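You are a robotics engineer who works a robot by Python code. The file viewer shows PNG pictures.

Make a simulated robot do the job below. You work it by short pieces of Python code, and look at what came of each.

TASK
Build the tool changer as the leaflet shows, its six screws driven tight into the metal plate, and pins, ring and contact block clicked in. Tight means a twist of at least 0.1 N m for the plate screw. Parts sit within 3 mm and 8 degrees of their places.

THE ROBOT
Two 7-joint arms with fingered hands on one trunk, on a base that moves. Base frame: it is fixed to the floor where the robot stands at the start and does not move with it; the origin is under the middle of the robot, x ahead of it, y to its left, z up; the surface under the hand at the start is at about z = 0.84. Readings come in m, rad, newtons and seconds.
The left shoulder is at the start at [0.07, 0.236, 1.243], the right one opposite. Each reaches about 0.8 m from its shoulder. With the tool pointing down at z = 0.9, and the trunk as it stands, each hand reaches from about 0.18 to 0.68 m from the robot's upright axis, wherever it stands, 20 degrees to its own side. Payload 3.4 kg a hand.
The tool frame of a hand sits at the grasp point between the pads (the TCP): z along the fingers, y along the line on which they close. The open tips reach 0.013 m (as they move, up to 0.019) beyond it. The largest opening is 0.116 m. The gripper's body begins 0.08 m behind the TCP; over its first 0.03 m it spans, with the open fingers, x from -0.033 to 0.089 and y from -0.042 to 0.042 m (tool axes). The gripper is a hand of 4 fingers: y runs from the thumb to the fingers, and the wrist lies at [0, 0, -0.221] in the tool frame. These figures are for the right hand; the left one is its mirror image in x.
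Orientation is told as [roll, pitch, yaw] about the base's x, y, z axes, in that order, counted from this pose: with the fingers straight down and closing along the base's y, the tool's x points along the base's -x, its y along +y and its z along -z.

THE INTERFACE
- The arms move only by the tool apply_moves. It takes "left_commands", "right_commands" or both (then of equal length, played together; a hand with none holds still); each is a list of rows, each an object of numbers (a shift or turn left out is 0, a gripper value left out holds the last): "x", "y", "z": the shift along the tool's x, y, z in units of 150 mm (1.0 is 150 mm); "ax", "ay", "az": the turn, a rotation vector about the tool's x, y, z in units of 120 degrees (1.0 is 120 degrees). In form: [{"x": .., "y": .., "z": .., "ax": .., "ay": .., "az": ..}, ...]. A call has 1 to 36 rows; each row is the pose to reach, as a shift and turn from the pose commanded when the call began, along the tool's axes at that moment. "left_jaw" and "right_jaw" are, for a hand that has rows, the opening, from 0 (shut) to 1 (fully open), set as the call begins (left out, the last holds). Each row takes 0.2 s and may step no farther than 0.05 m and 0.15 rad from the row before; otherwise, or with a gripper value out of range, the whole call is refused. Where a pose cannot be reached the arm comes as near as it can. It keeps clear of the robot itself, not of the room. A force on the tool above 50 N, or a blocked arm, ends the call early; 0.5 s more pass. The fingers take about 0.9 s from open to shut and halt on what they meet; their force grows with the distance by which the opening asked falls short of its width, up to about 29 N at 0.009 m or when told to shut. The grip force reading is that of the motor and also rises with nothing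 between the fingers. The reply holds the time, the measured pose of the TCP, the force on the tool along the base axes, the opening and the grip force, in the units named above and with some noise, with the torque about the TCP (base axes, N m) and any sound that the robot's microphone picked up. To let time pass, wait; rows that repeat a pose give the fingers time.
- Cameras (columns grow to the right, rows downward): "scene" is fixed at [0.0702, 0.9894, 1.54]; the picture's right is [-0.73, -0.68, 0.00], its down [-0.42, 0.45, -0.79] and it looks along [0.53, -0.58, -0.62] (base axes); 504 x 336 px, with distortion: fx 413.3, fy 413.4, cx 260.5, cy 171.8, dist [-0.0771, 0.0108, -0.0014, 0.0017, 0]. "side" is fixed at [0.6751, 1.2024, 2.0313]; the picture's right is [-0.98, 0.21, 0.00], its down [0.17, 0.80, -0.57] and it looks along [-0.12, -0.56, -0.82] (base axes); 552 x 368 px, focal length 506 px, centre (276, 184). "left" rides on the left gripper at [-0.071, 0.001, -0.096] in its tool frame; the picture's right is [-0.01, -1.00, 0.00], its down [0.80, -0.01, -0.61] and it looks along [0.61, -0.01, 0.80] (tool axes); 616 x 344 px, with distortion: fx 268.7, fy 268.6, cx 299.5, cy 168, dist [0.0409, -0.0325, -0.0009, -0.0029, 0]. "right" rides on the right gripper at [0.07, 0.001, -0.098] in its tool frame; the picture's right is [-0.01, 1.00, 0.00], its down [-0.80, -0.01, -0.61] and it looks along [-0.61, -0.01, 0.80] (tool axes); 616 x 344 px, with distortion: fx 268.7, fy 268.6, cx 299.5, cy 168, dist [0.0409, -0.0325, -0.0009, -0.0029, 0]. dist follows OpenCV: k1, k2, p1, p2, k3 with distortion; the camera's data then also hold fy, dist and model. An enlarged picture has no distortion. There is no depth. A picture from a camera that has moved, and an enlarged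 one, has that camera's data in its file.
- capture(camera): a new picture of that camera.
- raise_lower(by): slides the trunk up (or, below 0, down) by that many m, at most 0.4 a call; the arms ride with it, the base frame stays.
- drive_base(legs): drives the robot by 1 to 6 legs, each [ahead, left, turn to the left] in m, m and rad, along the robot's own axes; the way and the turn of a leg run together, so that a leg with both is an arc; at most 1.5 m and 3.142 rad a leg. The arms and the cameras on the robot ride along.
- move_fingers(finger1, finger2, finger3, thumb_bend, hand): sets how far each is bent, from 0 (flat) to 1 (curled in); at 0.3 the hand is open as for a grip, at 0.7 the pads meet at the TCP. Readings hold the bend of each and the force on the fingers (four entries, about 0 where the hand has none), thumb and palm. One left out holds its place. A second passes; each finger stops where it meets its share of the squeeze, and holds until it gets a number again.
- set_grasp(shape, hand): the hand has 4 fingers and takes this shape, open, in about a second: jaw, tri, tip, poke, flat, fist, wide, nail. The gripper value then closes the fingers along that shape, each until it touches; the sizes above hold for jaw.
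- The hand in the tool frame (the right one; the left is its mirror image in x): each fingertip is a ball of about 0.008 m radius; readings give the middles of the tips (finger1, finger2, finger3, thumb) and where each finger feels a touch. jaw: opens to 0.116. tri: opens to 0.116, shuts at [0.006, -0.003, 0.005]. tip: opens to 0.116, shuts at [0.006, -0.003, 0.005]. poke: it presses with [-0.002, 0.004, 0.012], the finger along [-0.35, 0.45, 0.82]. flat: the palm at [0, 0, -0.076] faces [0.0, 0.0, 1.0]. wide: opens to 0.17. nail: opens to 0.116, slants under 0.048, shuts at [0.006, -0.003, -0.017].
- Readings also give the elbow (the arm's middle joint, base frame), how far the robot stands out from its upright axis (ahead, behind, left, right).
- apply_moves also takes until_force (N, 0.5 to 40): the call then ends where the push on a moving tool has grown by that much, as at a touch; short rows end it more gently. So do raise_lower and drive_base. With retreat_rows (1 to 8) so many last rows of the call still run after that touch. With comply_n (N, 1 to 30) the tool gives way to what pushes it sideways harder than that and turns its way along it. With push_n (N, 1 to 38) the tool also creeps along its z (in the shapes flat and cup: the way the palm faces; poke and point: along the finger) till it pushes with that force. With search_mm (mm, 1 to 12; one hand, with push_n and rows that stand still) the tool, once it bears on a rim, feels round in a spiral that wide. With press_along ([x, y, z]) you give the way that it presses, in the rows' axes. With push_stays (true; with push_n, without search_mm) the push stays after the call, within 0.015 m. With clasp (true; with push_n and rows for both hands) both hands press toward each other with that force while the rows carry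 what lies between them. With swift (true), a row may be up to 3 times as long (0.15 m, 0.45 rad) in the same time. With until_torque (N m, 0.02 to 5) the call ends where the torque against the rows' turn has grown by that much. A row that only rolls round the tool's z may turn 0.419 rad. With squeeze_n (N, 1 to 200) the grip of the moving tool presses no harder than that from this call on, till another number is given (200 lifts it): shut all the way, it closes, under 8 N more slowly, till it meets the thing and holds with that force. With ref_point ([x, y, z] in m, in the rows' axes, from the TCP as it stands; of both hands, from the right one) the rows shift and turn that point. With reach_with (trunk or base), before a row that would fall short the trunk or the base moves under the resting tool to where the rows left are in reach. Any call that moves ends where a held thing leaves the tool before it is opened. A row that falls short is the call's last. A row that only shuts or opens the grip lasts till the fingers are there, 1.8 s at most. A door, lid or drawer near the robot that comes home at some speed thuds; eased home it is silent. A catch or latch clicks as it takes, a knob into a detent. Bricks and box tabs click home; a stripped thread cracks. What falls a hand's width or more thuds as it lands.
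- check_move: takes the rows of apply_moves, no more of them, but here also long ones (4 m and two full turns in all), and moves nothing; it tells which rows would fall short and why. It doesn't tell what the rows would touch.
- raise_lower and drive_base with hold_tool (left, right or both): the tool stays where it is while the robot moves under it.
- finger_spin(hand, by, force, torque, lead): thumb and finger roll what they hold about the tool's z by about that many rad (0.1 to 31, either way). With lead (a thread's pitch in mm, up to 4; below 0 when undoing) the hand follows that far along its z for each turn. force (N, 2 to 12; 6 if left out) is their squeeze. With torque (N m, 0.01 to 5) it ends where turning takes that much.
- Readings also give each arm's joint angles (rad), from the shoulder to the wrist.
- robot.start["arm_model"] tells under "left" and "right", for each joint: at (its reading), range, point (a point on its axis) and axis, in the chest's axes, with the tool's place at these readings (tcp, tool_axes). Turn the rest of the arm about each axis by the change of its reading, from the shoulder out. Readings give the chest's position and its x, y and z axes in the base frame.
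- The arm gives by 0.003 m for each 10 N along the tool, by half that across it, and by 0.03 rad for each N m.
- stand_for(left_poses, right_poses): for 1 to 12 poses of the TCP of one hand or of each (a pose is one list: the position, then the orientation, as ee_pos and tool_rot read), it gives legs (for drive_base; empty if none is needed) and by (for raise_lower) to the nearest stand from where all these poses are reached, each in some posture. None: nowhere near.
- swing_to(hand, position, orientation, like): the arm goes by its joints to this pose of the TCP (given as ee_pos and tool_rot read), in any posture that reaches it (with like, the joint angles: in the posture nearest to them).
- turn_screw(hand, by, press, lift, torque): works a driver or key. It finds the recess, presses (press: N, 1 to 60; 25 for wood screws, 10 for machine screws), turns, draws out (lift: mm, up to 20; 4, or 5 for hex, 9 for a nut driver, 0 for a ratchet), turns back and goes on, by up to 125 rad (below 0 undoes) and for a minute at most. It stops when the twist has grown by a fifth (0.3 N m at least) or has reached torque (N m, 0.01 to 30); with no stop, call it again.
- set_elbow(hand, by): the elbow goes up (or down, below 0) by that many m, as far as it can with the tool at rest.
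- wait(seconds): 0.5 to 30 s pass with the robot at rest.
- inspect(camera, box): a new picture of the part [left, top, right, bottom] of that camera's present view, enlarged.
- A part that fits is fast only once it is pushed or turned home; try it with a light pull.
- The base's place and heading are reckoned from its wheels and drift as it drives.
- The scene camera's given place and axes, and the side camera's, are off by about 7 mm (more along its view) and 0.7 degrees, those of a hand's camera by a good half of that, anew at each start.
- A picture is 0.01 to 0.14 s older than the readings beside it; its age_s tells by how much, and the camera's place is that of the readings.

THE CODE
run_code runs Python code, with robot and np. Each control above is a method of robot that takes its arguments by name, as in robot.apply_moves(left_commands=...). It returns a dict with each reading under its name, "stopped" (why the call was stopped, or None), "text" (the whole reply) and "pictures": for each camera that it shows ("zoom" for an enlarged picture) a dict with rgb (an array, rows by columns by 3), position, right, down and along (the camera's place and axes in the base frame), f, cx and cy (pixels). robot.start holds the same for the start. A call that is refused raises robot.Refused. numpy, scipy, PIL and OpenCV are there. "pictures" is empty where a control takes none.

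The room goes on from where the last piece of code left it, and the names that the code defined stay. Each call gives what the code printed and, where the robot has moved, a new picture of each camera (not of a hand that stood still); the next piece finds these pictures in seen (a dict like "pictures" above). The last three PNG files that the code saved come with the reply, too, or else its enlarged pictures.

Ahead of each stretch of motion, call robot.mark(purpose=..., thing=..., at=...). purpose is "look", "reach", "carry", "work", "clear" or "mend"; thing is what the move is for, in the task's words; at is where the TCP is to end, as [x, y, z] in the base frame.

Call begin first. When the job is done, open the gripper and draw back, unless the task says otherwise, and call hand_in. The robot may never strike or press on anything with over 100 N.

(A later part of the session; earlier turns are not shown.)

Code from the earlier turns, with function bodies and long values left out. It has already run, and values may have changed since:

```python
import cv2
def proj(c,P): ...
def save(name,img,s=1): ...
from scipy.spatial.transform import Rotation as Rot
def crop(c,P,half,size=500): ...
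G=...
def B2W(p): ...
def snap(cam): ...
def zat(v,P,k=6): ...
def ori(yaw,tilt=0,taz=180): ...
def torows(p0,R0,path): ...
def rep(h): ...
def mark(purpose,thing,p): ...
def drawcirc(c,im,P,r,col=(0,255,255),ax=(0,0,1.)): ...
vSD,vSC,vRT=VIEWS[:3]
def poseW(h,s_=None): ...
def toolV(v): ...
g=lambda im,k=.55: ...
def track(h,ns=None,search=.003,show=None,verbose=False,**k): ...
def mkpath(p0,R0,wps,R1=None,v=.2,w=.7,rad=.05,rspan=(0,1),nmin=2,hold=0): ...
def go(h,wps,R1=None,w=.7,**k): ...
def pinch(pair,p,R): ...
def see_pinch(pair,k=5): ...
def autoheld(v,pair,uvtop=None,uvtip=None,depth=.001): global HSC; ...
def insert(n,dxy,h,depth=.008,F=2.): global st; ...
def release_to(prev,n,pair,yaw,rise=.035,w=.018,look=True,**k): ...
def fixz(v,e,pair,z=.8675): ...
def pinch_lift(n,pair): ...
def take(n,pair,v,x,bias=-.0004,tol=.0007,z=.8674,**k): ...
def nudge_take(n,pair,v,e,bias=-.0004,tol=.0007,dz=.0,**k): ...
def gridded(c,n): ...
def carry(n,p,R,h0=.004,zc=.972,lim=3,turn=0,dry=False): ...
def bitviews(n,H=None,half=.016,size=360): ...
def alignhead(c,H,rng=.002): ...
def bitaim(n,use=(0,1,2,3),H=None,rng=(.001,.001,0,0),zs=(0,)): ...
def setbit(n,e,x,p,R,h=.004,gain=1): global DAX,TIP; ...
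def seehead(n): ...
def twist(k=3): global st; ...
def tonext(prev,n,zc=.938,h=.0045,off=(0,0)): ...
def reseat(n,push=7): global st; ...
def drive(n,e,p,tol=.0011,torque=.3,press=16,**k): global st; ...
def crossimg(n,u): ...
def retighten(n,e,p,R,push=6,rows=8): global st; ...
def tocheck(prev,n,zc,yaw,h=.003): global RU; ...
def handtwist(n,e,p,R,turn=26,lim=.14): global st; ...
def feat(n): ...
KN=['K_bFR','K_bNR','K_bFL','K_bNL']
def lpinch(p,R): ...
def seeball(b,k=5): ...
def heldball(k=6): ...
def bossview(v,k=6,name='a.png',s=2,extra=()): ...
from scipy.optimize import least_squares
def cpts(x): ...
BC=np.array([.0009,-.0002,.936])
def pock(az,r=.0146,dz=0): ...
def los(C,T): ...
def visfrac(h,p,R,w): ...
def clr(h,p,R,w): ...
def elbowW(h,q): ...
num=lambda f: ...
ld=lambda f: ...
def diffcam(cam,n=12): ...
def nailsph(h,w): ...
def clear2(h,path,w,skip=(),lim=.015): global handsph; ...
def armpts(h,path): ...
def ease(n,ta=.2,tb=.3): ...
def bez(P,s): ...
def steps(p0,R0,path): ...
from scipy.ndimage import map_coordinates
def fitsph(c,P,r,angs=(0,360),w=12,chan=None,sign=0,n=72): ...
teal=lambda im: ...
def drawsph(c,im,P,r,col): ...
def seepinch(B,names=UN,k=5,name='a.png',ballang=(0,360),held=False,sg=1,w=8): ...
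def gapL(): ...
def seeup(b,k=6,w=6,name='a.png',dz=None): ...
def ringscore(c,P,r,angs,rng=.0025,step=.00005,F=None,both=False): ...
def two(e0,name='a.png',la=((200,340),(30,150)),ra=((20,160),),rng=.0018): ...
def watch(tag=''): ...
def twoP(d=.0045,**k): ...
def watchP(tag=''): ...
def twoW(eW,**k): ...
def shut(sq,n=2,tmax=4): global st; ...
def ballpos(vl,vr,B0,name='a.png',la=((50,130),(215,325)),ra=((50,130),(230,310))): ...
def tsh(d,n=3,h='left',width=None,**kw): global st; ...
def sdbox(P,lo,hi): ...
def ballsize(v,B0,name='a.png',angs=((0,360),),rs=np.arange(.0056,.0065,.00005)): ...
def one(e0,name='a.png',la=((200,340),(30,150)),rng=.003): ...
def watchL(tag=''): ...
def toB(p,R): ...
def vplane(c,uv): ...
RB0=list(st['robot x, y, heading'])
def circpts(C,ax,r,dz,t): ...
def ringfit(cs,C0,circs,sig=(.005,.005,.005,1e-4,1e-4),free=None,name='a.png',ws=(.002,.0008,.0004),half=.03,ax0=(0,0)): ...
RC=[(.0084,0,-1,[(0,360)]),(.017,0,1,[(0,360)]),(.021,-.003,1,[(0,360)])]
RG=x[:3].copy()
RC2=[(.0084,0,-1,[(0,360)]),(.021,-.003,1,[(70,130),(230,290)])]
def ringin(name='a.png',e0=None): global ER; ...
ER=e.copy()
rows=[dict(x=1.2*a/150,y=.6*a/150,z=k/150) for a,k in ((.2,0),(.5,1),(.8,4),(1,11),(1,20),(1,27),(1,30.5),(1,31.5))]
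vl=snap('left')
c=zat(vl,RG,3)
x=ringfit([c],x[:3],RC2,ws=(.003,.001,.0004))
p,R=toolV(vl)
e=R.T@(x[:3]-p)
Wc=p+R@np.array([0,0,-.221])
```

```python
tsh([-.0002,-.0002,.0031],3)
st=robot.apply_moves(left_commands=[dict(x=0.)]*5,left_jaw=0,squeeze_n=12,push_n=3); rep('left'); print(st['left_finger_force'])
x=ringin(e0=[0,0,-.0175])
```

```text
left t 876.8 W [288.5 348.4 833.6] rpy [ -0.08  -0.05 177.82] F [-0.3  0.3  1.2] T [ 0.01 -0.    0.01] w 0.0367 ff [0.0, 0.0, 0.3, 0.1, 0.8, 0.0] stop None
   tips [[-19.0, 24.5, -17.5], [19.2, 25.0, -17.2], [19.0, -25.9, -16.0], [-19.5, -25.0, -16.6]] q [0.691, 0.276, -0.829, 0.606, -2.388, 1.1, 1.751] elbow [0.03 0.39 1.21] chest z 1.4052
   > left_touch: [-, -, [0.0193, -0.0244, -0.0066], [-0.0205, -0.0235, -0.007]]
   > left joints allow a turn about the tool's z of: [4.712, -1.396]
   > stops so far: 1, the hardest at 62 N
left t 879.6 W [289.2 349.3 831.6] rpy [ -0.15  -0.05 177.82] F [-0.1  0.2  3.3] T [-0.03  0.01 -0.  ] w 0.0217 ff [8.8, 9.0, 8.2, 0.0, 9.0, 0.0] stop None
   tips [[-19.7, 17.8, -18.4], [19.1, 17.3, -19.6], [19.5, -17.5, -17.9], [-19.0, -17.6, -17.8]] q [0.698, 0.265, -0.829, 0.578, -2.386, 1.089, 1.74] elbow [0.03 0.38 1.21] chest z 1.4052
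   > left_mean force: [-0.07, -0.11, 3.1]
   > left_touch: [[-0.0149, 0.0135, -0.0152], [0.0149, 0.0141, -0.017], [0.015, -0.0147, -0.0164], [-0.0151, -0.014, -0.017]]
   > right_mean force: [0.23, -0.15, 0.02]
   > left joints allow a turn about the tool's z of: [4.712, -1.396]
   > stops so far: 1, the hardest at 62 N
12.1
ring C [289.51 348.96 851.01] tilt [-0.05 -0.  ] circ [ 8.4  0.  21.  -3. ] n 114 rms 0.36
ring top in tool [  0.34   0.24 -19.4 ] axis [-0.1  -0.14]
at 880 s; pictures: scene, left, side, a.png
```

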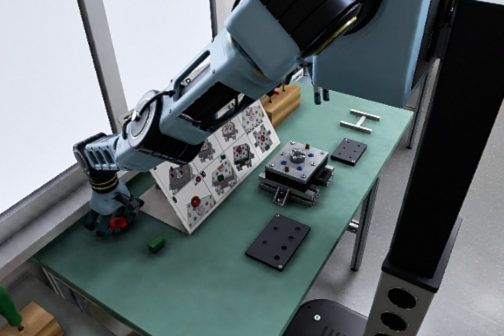

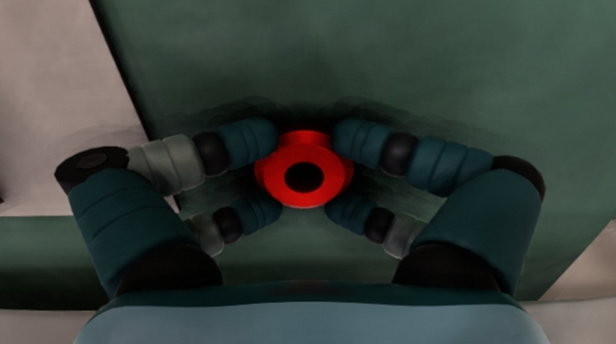

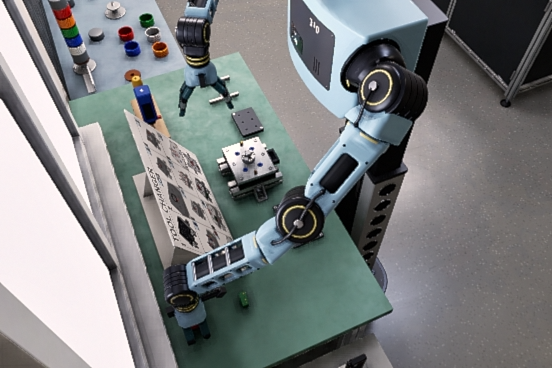

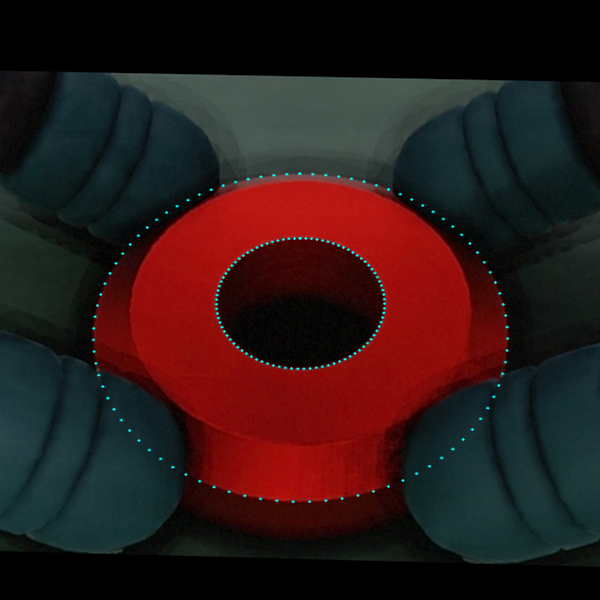

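```python
p,R=poseW('left'); mark('carry','red ring',p+np.array([0,0,.01]))
tsh([0,0,-.011],4); print(st['left_finger_force']); x=ringin(e0=[0,0,-.0175])
```

```text
left t 880.8 W [288.4 349.7 839.8] rpy [ -0.22  -0.01 177.83] F [-0.2  0.2 -0.4] T [ 0.01 -0.01 -0.02] w 0.0216 ff [5.7, 6.2, 6.3, 0.1, 5.9, 0.0] stop None
   tips [[-19.7, 17.8, -18.4], [18.5, 18.1, -17.3], [19.5, -17.5, -17.9], [-19.0, -17.6, -17.8]] q [0.677, 0.307, -0.831, 0.677, -2.388, 1.134, 1.777] elbow [0.02 0.39 1.21] chest z 1.4052
   > left_touch: [[-0.0144, 0.0137, -0.0162], [0.0153, 0.0144, -0.0159], [0.0141, -0.0147, -0.0172], [-0.0152, -0.0137, -0.0162]]
   > left joints allow a turn about the tool's z of: [4.887, -1.396]
   > stops so far: 1, the hardest at 62 N
8.2
ring C [288.64 349.19 858.57] tilt [-0.61 -1.  ] circ [ 8.4  0.  21.  -3. ] n 111 rms 0.42
ring top in tool [  0.28   0.42 -18.8 ] axis [-0.58  0.8 ]
at 881 s; pictures: scene, left, side, a.png
```

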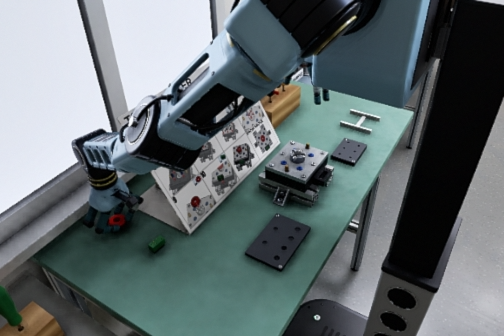

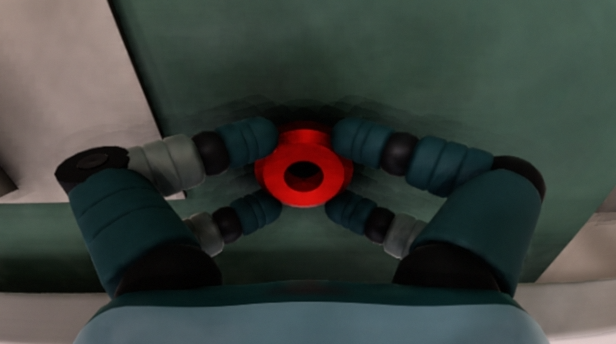

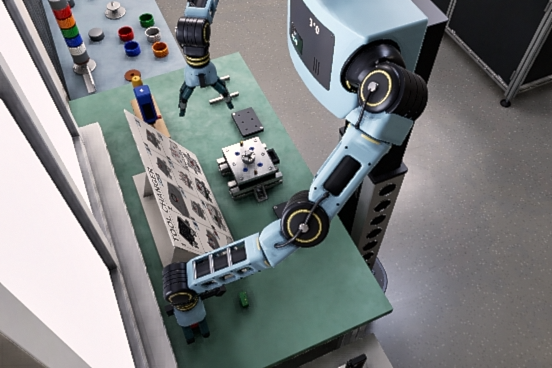

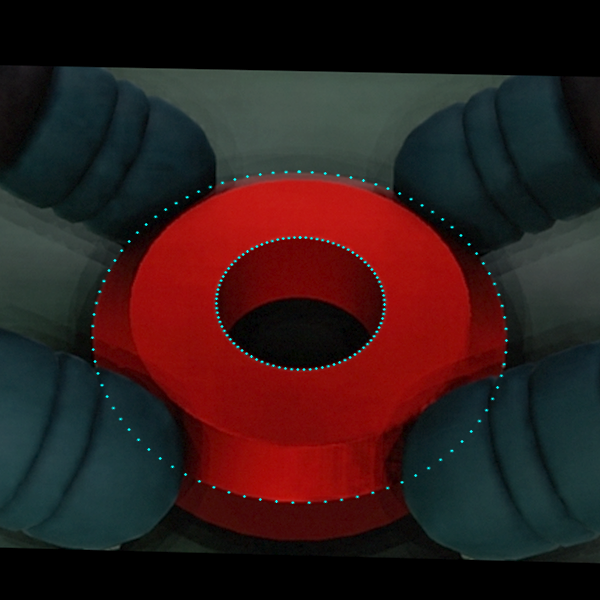

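```python
p,R=poseW('left'); P2=np.array([.255,.395,.945])
mark('carry','red ring',[.001,0,.93])
go('left',[p+np.array([0,.004,.035]),P2],None,v=.08,rad=.03); print(st['left_finger_force']); x=ringin()
```

```text
left t 883.1 W [255.4 396.1 946.7] rpy [ -0.19   0.06 177.8 ] F [ 0.9  0.  -0.2] T [0.03 0.02 0.01] w 0.0207 ff [4.9, 6.5, 5.4, 0.1, 4.6, 0.1] stop None
   tips [[-19.1, 16.7, -19.3], [19.0, 17.2, -19.4], [19.5, -17.5, -17.9], [-18.2, -16.9, -18.3]] q [0.524, 0.707, -0.738, 1.393, -2.283, 1.443, 1.95] elbow [-0.03  0.5   1.23] chest z 1.4059
   > left_touch: [[-0.0133, 0.0136, -0.0137], [0.0146, 0.0148, -0.015], [0.0143, -0.0144, -0.0163], [-0.0149, -0.014, -0.0155]]
   > left joints allow a turn about the tool's z of: [5.061, -1.396]
   > stops so far: 1, the hardest at 62 N
8.2
ring C [255.4  395.66 964.91] tilt [-1.34 -0.12] circ [ 8.4  0.  21.  -3. ] n 111 rms 0.37
ring top in tool [  0.02   0.4  -18.19] axis [-1.28 -0.02]
at 883 s; pictures: scene, left, side, a.png
```

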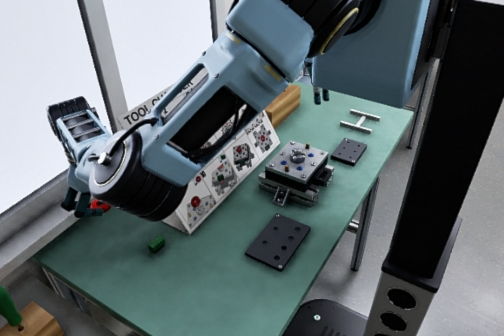

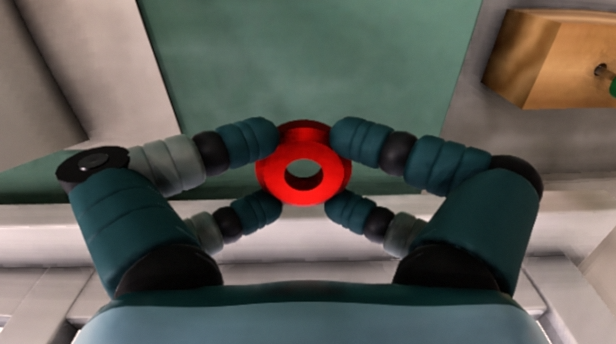

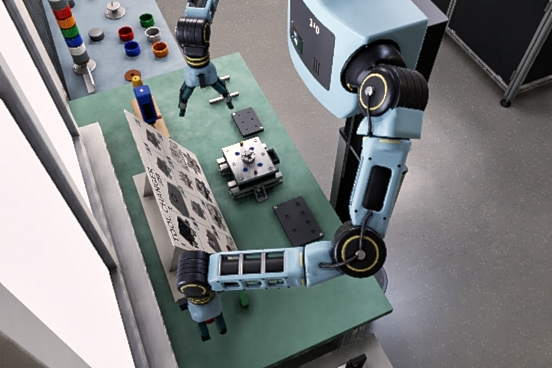

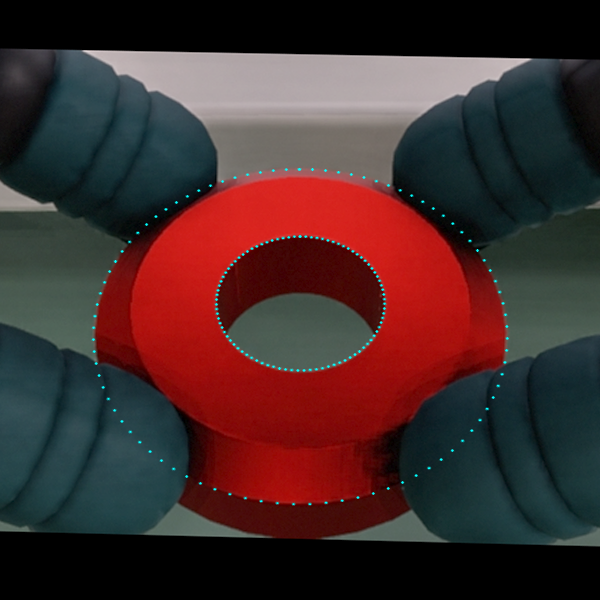

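```python
p,R=poseW('left'); D=np.array([-.14,-.04,0]); c=clear2('left',[(p,R),(p+D/2,R),(p+D,R)],.022,skip=('ring',),lim=.05)
if c.get('leaflet',(99,))[0]>12:
    st=robot.drive_base(legs=[[-.14,-.04,0]]); rep('left'); print(st['robot x, y, heading'],RB0, poseW('right')[0])
    G['stand'][2]=G['stand'][1].copy(); STAND=2
    print(st['left_finger_force']); x=ringin()
    vr,pr,Rr=track('right',KN,search=.005,show='b.png'); print(G['stand'][2]-G['stand'][1])
```

```text
clearance {}
left t 884.9 W [109.6 356.  947.2] rpy [ -0.2    0.09 178.01] F [-0.5  0.4 -0.3] T [-0.02 -0.02 -0.01] w 0.0204 ff [4.7, 5.5, 5.0, 0.0, 4.8, 0.1] stop None
   tips [[-19.1, 16.7, -19.3], [19.0, 17.2, -19.4], [19.5, -17.5, -17.9], [-18.2, -16.9, -18.3]] q [0.522, 0.709, -0.738, 1.393, -2.283, 1.443, 1.95] elbow [-0.17  0.45  1.22] chest z 1.4042
   > left_touch: [[-0.014, 0.0141, -0.0124], [0.015, 0.0135, -0.0147], [0.0152, -0.0144, -0.0142], [-0.0154, -0.0142, -0.0109]]
   > stops so far: 1, the hardest at 62 N
[0.1908, 0.3188, 0.211] [0.1932, 0.3187, 0.202] [-0.0772 -0.1767  1.0296]
8.3
ring C [109.16 356.07 964.8 ] tilt [-3.15  1.89] circ [ 8.4 -0.  21.  -3. ] n 112 rms 0.5
ring top in tool [ -0.44  -0.1  -17.56] axis [-3.12 -1.98]
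  seen right 3 [ -79.68 -176.28 1029.84] [-0.19 -7.83 77.5 ] d [ 0.  -0.   0.1  0.4 -0.2  0. ]
[ 0.0018  0.0002 -0.0001 -0.0001 -0.0003  0.0053]
at 885 s; pictures: scene, right, left, side, a.png, b.png
```

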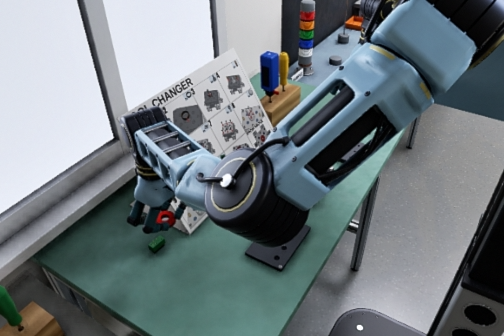

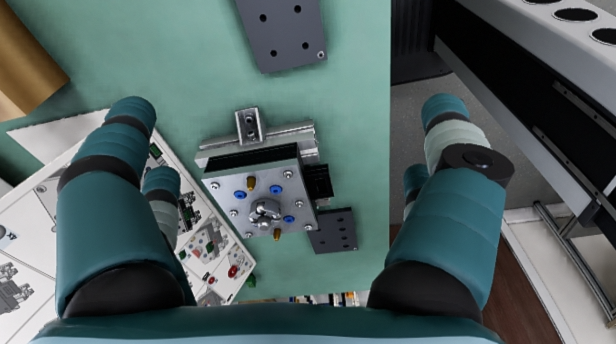

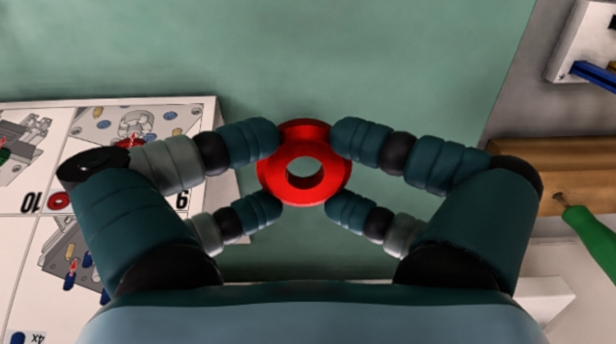

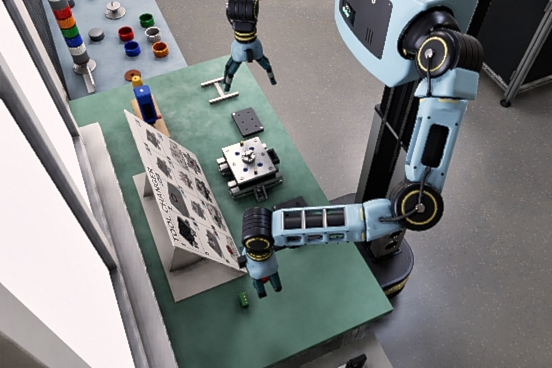

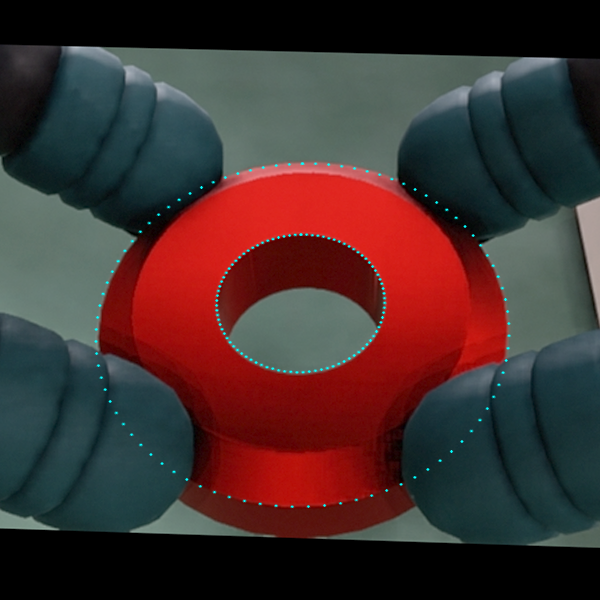

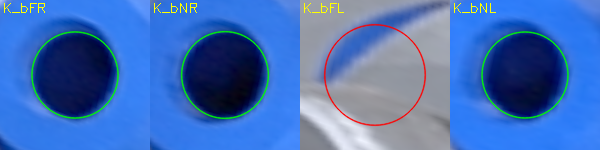

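```python
CH=B2W(st['chest position']).copy()
p,R=poseW('left'); R1=ori(90,0,0); tgt=np.array([BC[0],BC[1],.951])
wps=[np.array([.045,.24,.965]),tgt+np.array([0,.03,.012]),tgt]
path=mkpath(p,R,wps,R1,.1,.5,.04,(.1,.9),2,0); c=clear2('left',path,.022,skip=('ring',),lim=.04); print(len(path),robot.check_move(left_commands=torows(p,R,path))['text'].split('\n')[0])
if min(v_[0] for v_ in c.values())>8:
    mark('carry','red ring',tgt); go('left',wps,R1,v=.1,w=.5,rad=.04,rspan=(.1,.9))
    vl,pl,Rl=track('left',KN); vr,pr,Rr=track('right',KN)
    C0=pl+Rl@ER; cl=zat(vl,C0,3); cr=zat(vr,C0-[0,0,.008],4)
    x=ringfit([cl],C0,RC2,sig=(.003,.003,.003,.05,.05),ws=(.002,.001,.0004)); ER=Rl.T@(x[:3]-pl); print(np.round(ER*1000,2))
    cc=crop(cr,C0-[0,0,.008],.036,800); im=g(cc['rgb'],.7)
    for r_,dz in ((.0084,0),(.021,-.003),(.021,-.0103)):
        for p_ in proj(cc,circpts(x[:3],x[3:5],r_,dz,np.linspace(0,2*np.pi,90))[0]): cv2.circle(im,tuple(np.round(p_*16).astype(int).tolist()),14,(0,255,255),-1,cv2.LINE_AA,4)
    drawcirc(cc,im,[BC[0],BC[1],.9472],.006,(255,255,0)); save('b.png',im)
```

```text
clearance {'rod': (19.3, 0.94, -17), 'pinL': (38.3, 0.87, -17), 'bNL': (39.1, 1.0, -17), 'bFL': (39.0, 1.0, -17), 'bFR': (39.0, 1.0, -17), 'bNR': (39.0, 1.0, -17), 'boss': (25.3, 1.0, -17)}
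22 every row is in reach
left t 890.6 W [  4.2  -0.2 950.6] rpy [ 0.11  0.19 90.13] F [-0.2 -0.5  0.3] T [ 0.03 -0.04 -0.01] w 0.0204 ff [5.0, 6.9, 4.8, 0.1, 6.9, 0.0] stop None
   tips [[-18.7, 17.6, -18.5], [19.3, 16.9, -17.7], [19.5, -17.5, -17.9], [-18.2, -16.9, -18.3]] q [0.726, 0.059, -1.33, 1.37, -2.426, 1.531, 1.239] elbow [-0.11  0.28  1.2 ] chest z 1.4053
   > left_touch: [[-0.0142, 0.014, -0.0109], [0.0148, 0.0137, -0.0141], [0.0142, -0.0147, -0.0132], [-0.0139, -0.0148, -0.0098]]
   > left joints allow a turn about the tool's z of: [4.363, -1.92]
   > stops so far: 1, the hardest at 62 N
  seen left 2 [  5.11  -0.69 950.66] [ 0.1   0.2  90.11] d [ 0.4 -0.1  0.1 -0.  -0.1  0.1]
  seen right 3 [ -77.68 -177.51 1029.33] [-0.01 -7.9  77.49] d [ 0.1  0.1 -0.  -0.3 -0.6  0. ]
ring C [  5.22  -0.25 967.76] tilt [0.91 3.53] circ [ 8.4 -0.  21.  -3. ] n 96 rms 0.65
[ -0.37  -0.08 -17.1 ]
at 891 s; pictures: scene, left, side, a.png, b.png
```

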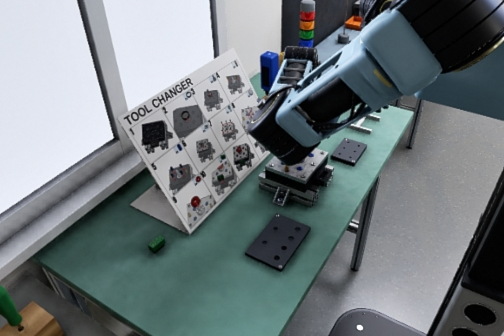

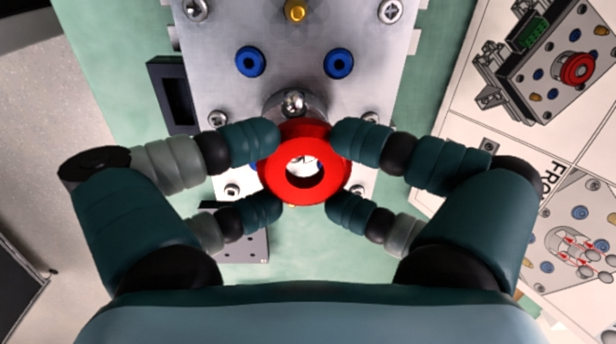

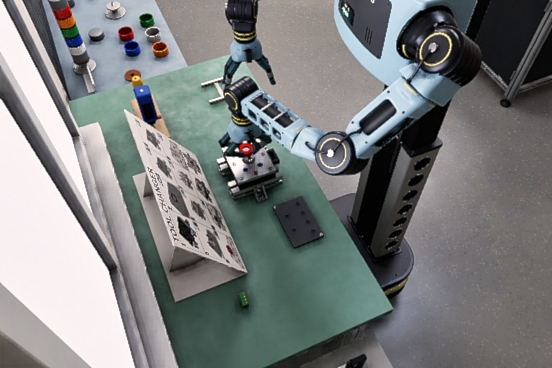

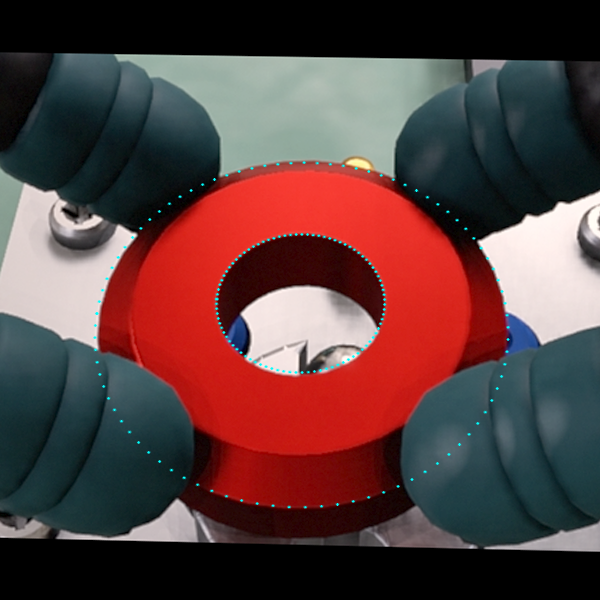

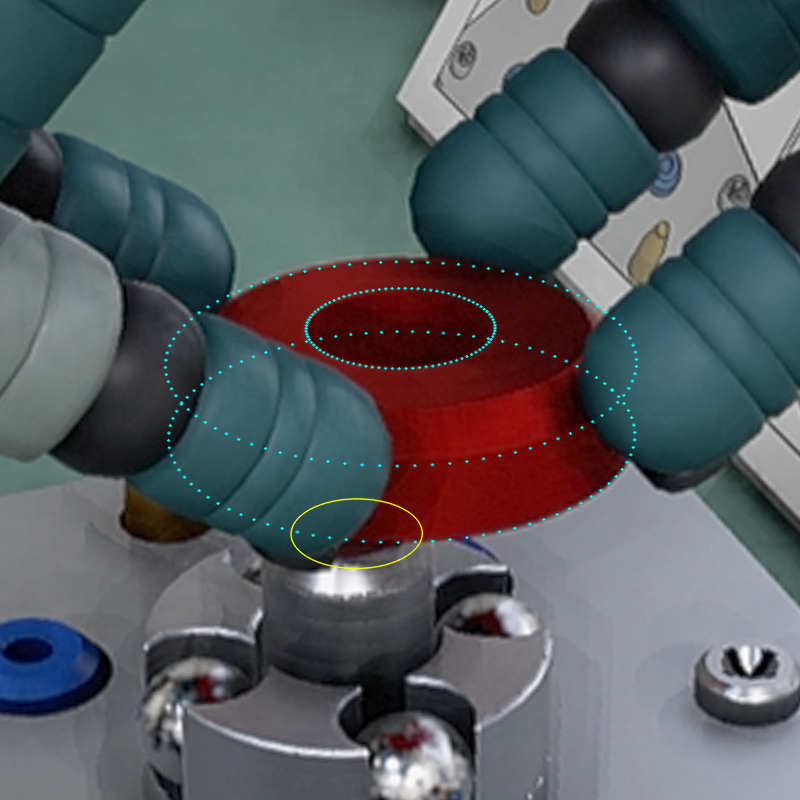

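```python
def ringfit2(views,x0,sig=(.003,.003,.003,.1,.1),ws=(.0012,.0006,.0003),name='a.png',half=.03):
    """views: list of (c,[(r,dz,arcs)]) ; edges of either sign that border on red"""
    x0=np.array(x0,float); sg=np.array(sig); y=np.zeros(5); Fs=[np.log(cv2.GaussianBlur(c['rgb'].astype(np.float32),(0,0),.9)+10) for c,_ in views]
    for w in ws:
        x=x0+y*sg; obs=[]
        for (c,cir),F in zip(views,Fs):
            az=np.arctan2(*(c['position']-x[:3])[1::-1]); H,Wd=F.shape[:2]; rgb=c['rgb'].astype(int)
            for r,dz,arcs in cir:
                t=az+np.radians(np.concatenate([np.arange(a,b,3.) for a,b in arcs])); q0=proj(c,circpts(x[:3],x[3:5],r,dz,t)[0]); q1=proj(c,circpts(x[:3],x[3:5],r,dz,t+.01)[0]); T=q1-q0; T/=np.linalg.norm(T,axis=1)[:,None]; N=np.c_[T[:,1],-T[:,0]]
                k=c['f']/np.linalg.norm(c['position']-x[:3]); ss=np.arange(-w*k,w*k,.15); o=[]
                for ti,qi,ni in zip(t,q0,N):
                    q=qi+ss[:,None]*ni
                    if q.min()<6 or q[:,0].max()>Wd-7 or q[:,1].max()>H-7: continue
                    S=np.stack([map_coordinates(F[...,j],[q[:,1],q[:,0]],order=1) for j in (0,1)],1); gr=np.abs(np.gradient(S,axis=0)).max(1)/.15; i=gr.argmax()
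                    cols=[rgb[int(z[1]),int(z[0])] for z in (q[i]+3*ni,q[i]-3*ni)]; red=[a[0]>1.7*a[1]+4 for a in cols]; tl=[a[1]>1.3*a[0]+5 and a[2]>1.3*a[0]+5 for a in cols]
                    if 0<i<len(ss)-1 and gr[i]>.02 and any(red) and not any(tl): o.append((ti,*q[i]))
                if o: obs.append((c,r,dz,np.array(o)))
        def res(y):
            x=x0+y*sg; out=[]
            for c,r,dz,o in obs:
                p0=proj(c,circpts(x[:3],x[3:5],r,dz,o[:,0])[0]).reshape(-1,2); p1=proj(c,circpts(x[:3],x[3:5],r,dz,o[:,0]+.01)[0]).reshape(-1,2); T=p1-p0; T/=np.linalg.norm(T,axis=1)[:,None]; d=o[:,1:]-p0; out.append(d[:,0]*T[:,1]-d[:,1]*T[:,0])
            d=np.concatenate(out); return np.r_[np.sign(d)*np.sqrt(np.log1p((d/.8)**2)),y]
        s_=least_squares(res,y,x_scale='jac'); y=s_.x
    x=x0+y*sg; ims=[]
    for c,cir in views:
        cc=crop(c,x[:3]-[0,0,.004],half,660); im=g(cc['rgb'],.7)
        for r,dz,_ in cir:
            for p_ in proj(cc,circpts(x[:3],x[3:5],r,dz,np.linspace(0,2*np.pi,70))[0]): cv2.circle(im,tuple(np.round(p_*16).astype(int).tolist()),13,(0,255,255),-1,cv2.LINE_AA,4)
        ims.append(im)
    save(name,np.hstack(ims)); print('ring C',np.round(x[:3]*1000,2),'tilt',np.round(np.degrees(x[3:5]),2),[len(o[3]) for o in obs],'rms %.2f'%np.sqrt(np.mean(s_.fun[:-5]**2))); return x
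CL=[(.0084,0,[(0,360)]),(.017,0,[(0,360)]),(.021,-.003,[(0,360)])]; CR=[(.0084,0,[(0,360)]),(.017,0,[(-60,60)]),(.021,-.003,[(-60,60)])]
xa=ringfit2([(cl,CL)],x[:5]); xb=ringfit2([(cl,CL),(cr,CR)],xa,name='b.png')
print(BC)
```

```text
ring C [  5.21  -0.48 967.24] tilt [2.35 5.02] [109, 94, 55] rms 0.76
ring C [  5.22  -0.21 967.64] tilt [1.48 4.79] [111, 99, 46, 110, 19, 13] rms 0.69
[ 0.0009 -0.0002  0.936 ]
at 891 s; pictures: a.png, b.png
```

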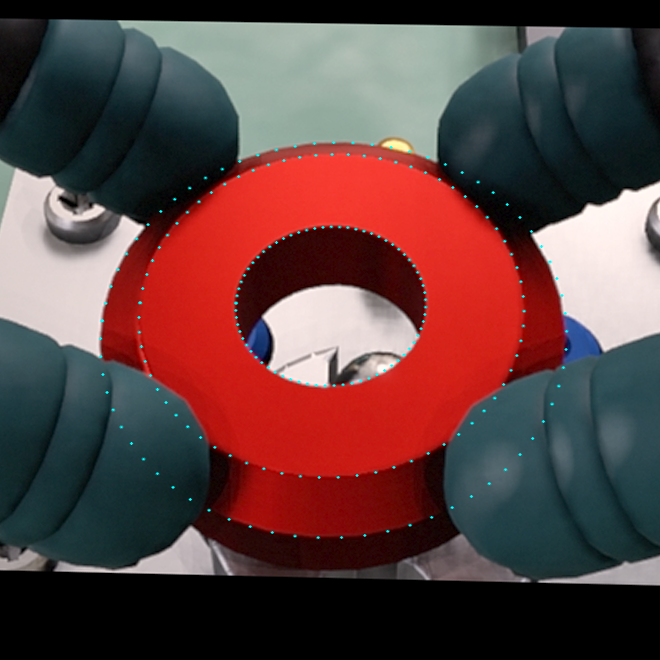

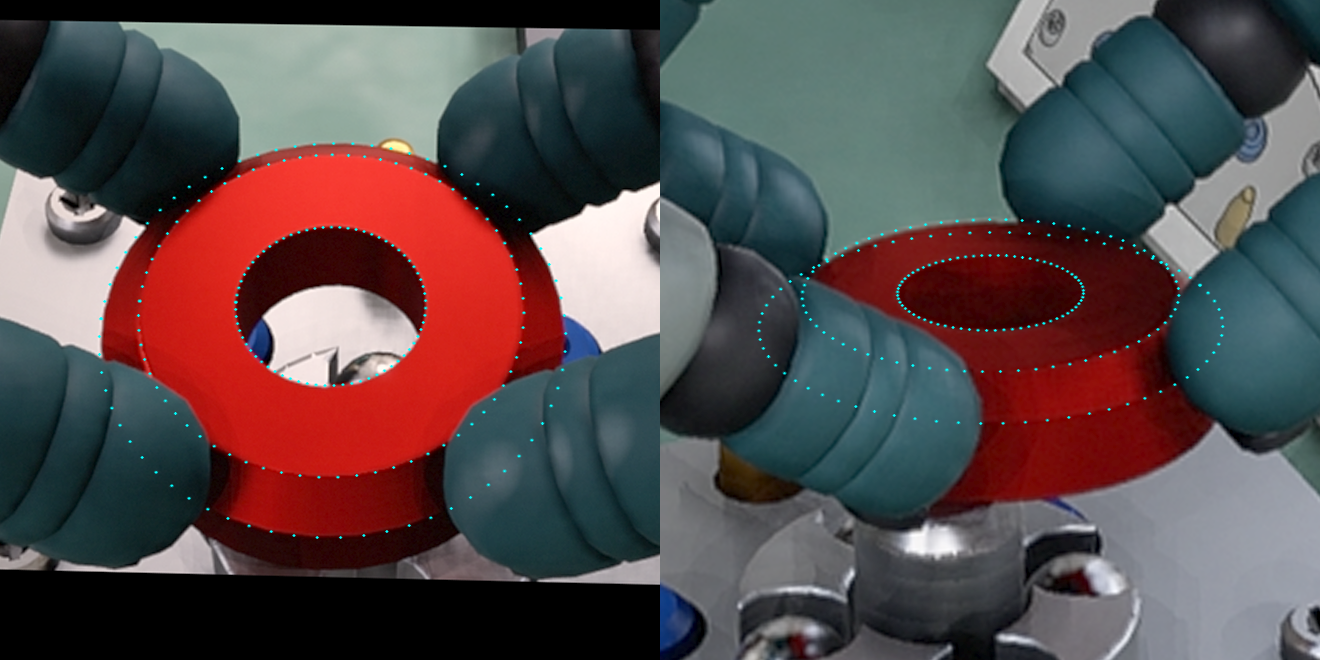

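```python
ax=np.array([xb[3]*1.1,xb[4],1.]); ax/=np.linalg.norm(ax); Cm=xb[:3]-.005*ax
Rq=Rot.from_rotvec(np.cross(ax,[0,0,1.])*.8).as_matrix()
Ct=np.array([BC[0]-.0002,BC[1],.9488+.0053])
p1=Ct+Rq@(pl-Cm); R1=Rq@Rl
path=[(pl+(p1-pl)*np.array([a,a,b]),Rot.from_rotvec(Rot.from_matrix(Rq).as_rotvec()*a).as_matrix()@Rl) for a,b in ((.2,.05),(.6,.3),(.9,.7),(1,.95),(1,1))]
mark('carry','red ring',p1); st=robot.apply_moves(left_commands=torows(pl,Rl,path)); rep('left')
def ringnow():
    global vl,pl,Rl,vr,cl,cr,ER,AR
    vl,pl,Rl=track('left',KN); vr,pr,Rr=track('right',KN); C0=pl+Rl@ER; a=Rl@AR; cl=zat(vl,C0,3); cr=zat(vr,C0-[0,0,.008],4)
    x=ringfit2([(cl,CL),(cr,CR)],np.r_[C0,a[:2]/a[2]],ws=(.002,.001,.0005,.0003),half=.033); ER=Rl.T@(x[:3]-pl); AR=Rl.T@np.r_[x[3:5],1]; print('in tool',np.round(ER*1000,2),np.round(np.degrees(AR[:2]),1)); return x
ER=Rl.T@(xb[:3]-pl); AR=Rl.T@ax
x=ringnow()
```

```text
left t 891.9 W [  1.3   3.2 942.5] rpy [-1.14 -4.02 90.09] F [ 0.1 -1.3 -0.8] T [-0.01 -0.03  0.03] w 0.0204 ff [4.7, 6.7, 4.8, 0.0, 6.8, 0.1] stop None
   tips [[-18.7, 17.6, -18.5], [19.3, 16.9, -17.7], [19.5, -17.5, -17.9], [-18.2, -16.9, -18.3]] q [0.731, 0.019, -1.372, 1.325, -2.461, 1.562, 1.265] elbow [-0.12  0.27  1.21] chest z 1.4053
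   > left_touch: [[-0.0141, 0.0139, -0.0113], [0.0153, 0.0138, -0.0143], [0.0136, -0.0137, -0.0125], [-0.0144, -0.0149, -0.0104]]
   > left joints allow a turn about the tool's z of: [4.538, -1.92]
   > stops so far: 1, the hardest at 62 N
  seen left 2 [  0.94   2.43 942.46] [-1.15 -4.01 90.07] d [-0.1 -0.6 -0.1 -0.1 -0.  -0.2]
  seen right 3 [ -77.72 -177.52 1029.34] [-0.03 -7.91 77.5 ] d [ 0.1  0.3 -0.1 -0.2 -0.7  0.1]
ring C [  0.69   1.62 959.37] tilt [1.28 0.55] [117, 97, 51, 102, 14, 16] rms 0.68
in tool [ -0.38  -0.09 -16.92] [-4.6 -2.4]
at 892 s; pictures: scene, left, side, a.png
```

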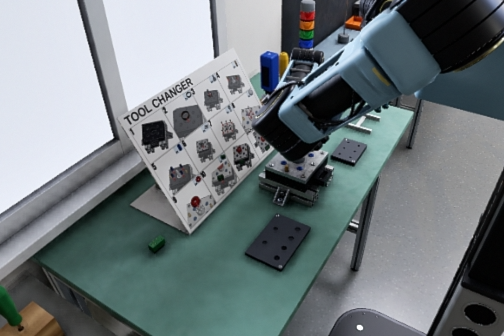

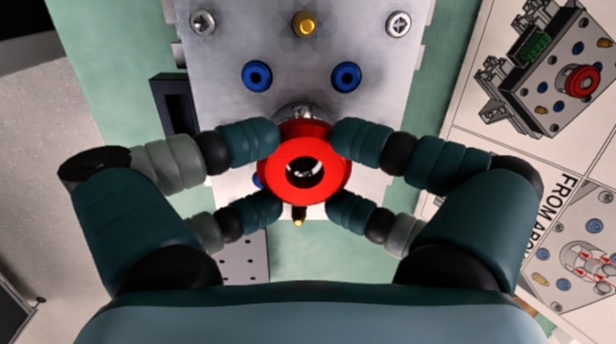

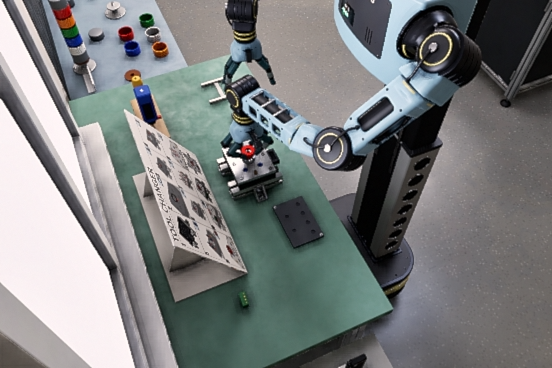

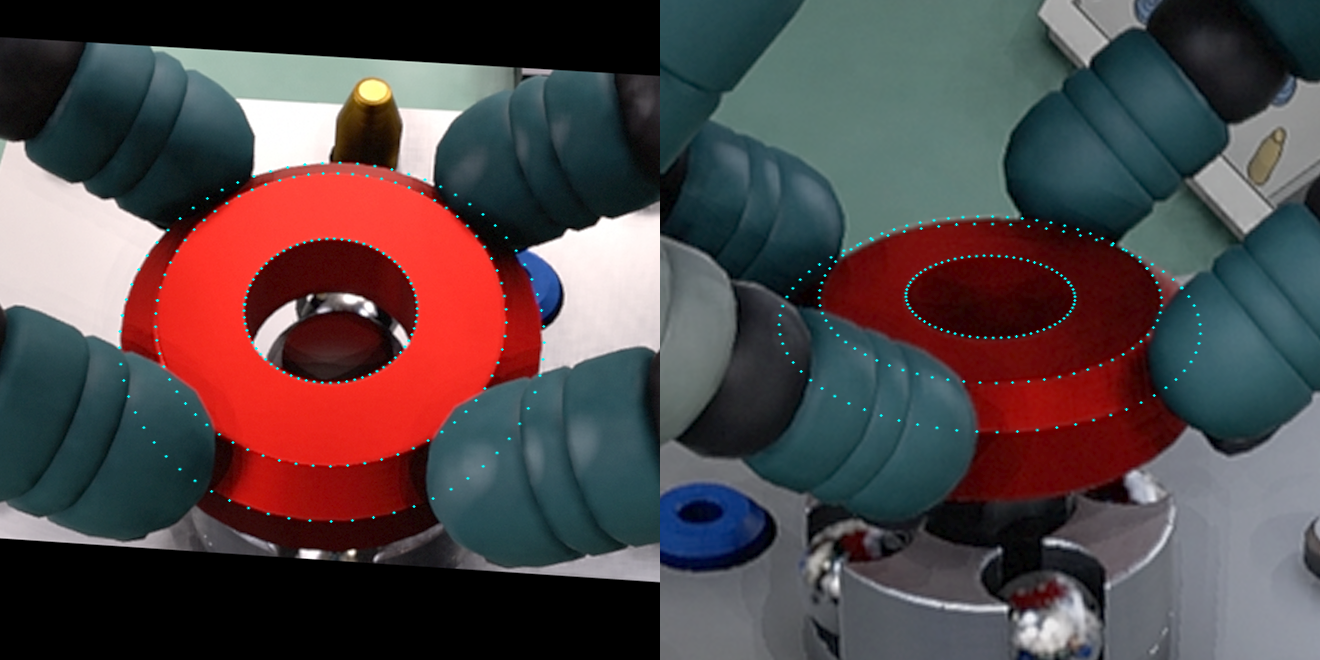

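```python
p,R=poseW('left'); d=np.array([.0003,-.0017,0])
path=[(p+d*.7-[0,0,.0003],R),(p+d-[0,0,.001],R)]+[(p+d-[0,0,z/1000],R) for z in (2.5,4,6,8,10,12,13.5,15)]
mark('work','red ring',p+d-[0,0,.015])
st=robot.apply_moves(left_commands=torows(p,R,path),until_force=8); rep('left')
x=ringnow()
```

```text
left t 894.2 W [ -0.3   0.7 930.6] rpy [-1.38 -3.99 90.  ] F [0.9 1.3 6.2] T [ 0.05 -0.11 -0.02] w 0.0212 ff [9.5, 9.0, 9.3, 0.0, 10.5, 0.0] stop None
   tips [[-19.6, 16.8, -18.5], [18.9, 17.2, -18.7], [18.8, -17.6, -19.7], [-19.0, -17.4, -19.6]] q [0.721, 0.002, -1.386, 1.276, -2.473, 1.527, 1.258] elbow [-0.12  0.27  1.2 ] chest z 1.4064
   > left_touch: [[-0.0138, 0.015, -0.0109], [0.0143, 0.0141, -0.013], [0.0142, -0.0146, -0.0119], [-0.0132, -0.015, -0.011]]
   > left joints allow a turn about the tool's z of: [4.538, -1.92]
   > heard: snap
   > stops so far: 1, the hardest at 62 N
  seen left 2 [  0.1    0.76 930.42] [-1.37 -3.99 90.02] d [ 0.3  0.1 -0.1 -0.   0.1  0.2]
  seen right 2 [ -77.91 -177.24 1029.42] [-0.01 -7.9  77.51] d [ 0.1  0.1 -0.   0.1 -0.1  0.1]
ring C [ -0.04  -0.4  947.18] tilt [ 1.19 -0.11] [103, 93, 56, 70, 2, 2] rms 0.82
in tool [ -0.01  -0.26 -16.8 ] [-3.9 -2.6]
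at 894 s; pictures: scene, left, side, a.png
```

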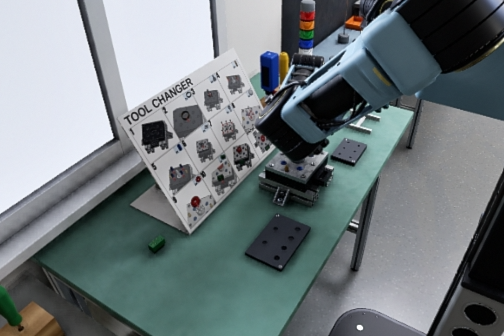

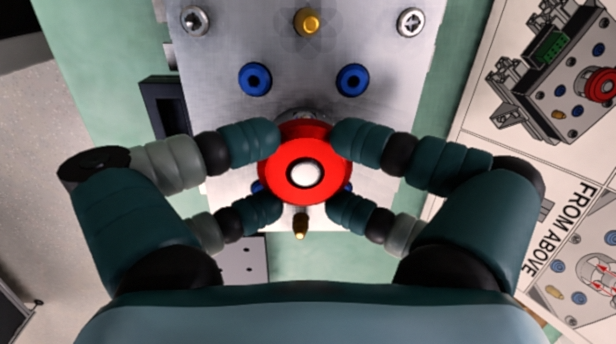

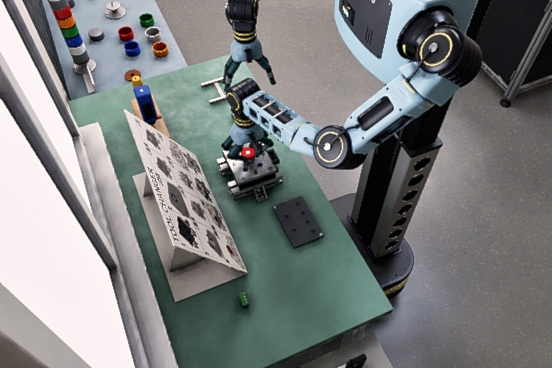

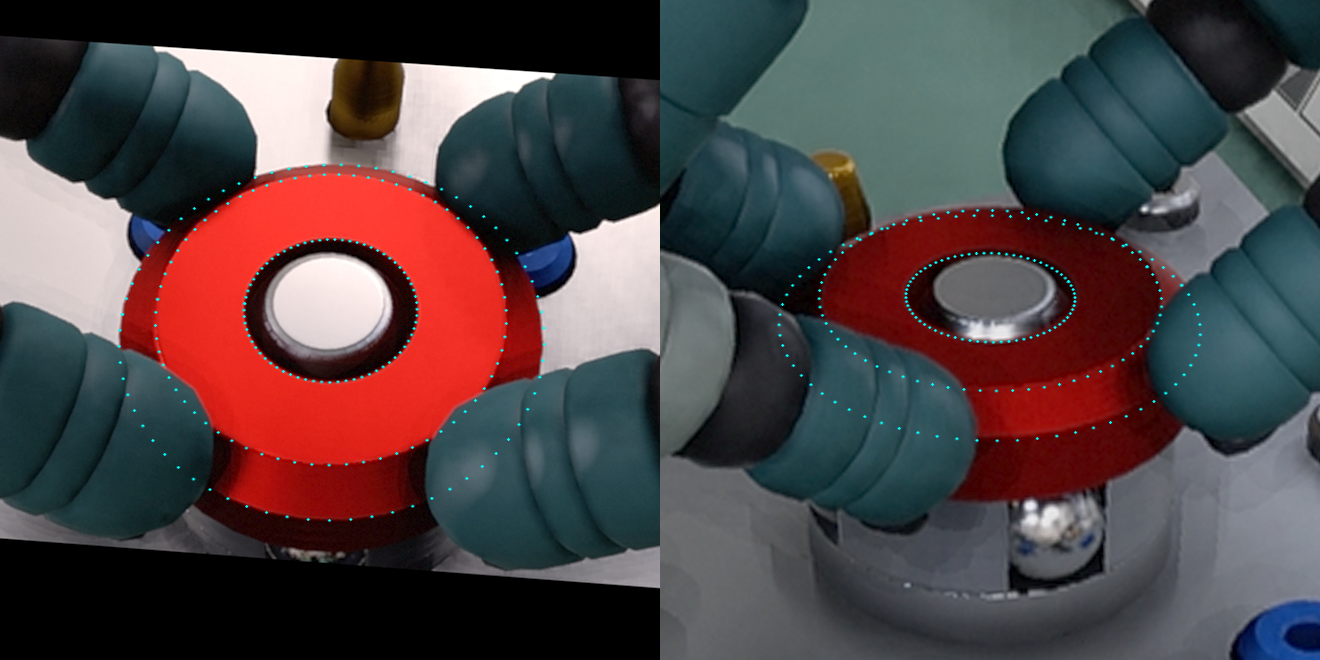

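```python
p,R=poseW('left'); mark('work','red ring',p)
st=robot.apply_moves(left_commands=torows(p,R,[(p-[0,0,z/1000],R) for z in (1,2,3,3.5,3.5)]),until_force=10); rep('left')
x=ringnow()
```

```text
left t 895.4 W [  0.3   2.2 929. ] rpy [-1.48 -3.94 90.06] F [-2.2  3.3 15.1] T [ 0.01 -0.12 -0.03] w 0.022 ff [12.5, 11.8, 10.2, 0.0, 13.2, 0.0] stop None
   tips [[-19.6, 16.8, -18.5], [18.9, 17.2, -18.7], [18.9, -16.5, -19.0], [-19.2, -16.6, -19.4]] q [0.723, -0.002, -1.386, 1.265, -2.473, 1.52, 1.253] elbow [-0.12  0.26  1.2 ] chest z 1.4058
   > left_touch: [[-0.0141, 0.0155, -0.0112], [0.014, 0.0143, -0.0123], [0.0139, -0.0147, -0.0118], [-0.014, -0.0154, -0.0114]]
   > left joints allow a turn about the tool's z of: [4.538, -1.92]
   > stops so far: 1, the hardest at 62 N
  seen left 2 [  0.56   0.74 929.58] [-1.49 -3.94 90.04] d [ 0.5 -1.2  0.5  0.1 -0.  -0.2]
  seen right 2 [ -78.52 -176.99 1029.84] [-0.02 -7.86 77.52] d [-0.1 -0.2 -0.5 -0.8  0.3  0.3]
ring C [  0.07  -0.34 947.1 ] tilt [ 1.65 -0.32] [93, 91, 55, 68, 2, 5] rms 0.77
in tool [ -0.13   0.03 -17.56] [-3.6 -3.1]
at 895 s; pictures: scene, side, a.png
```

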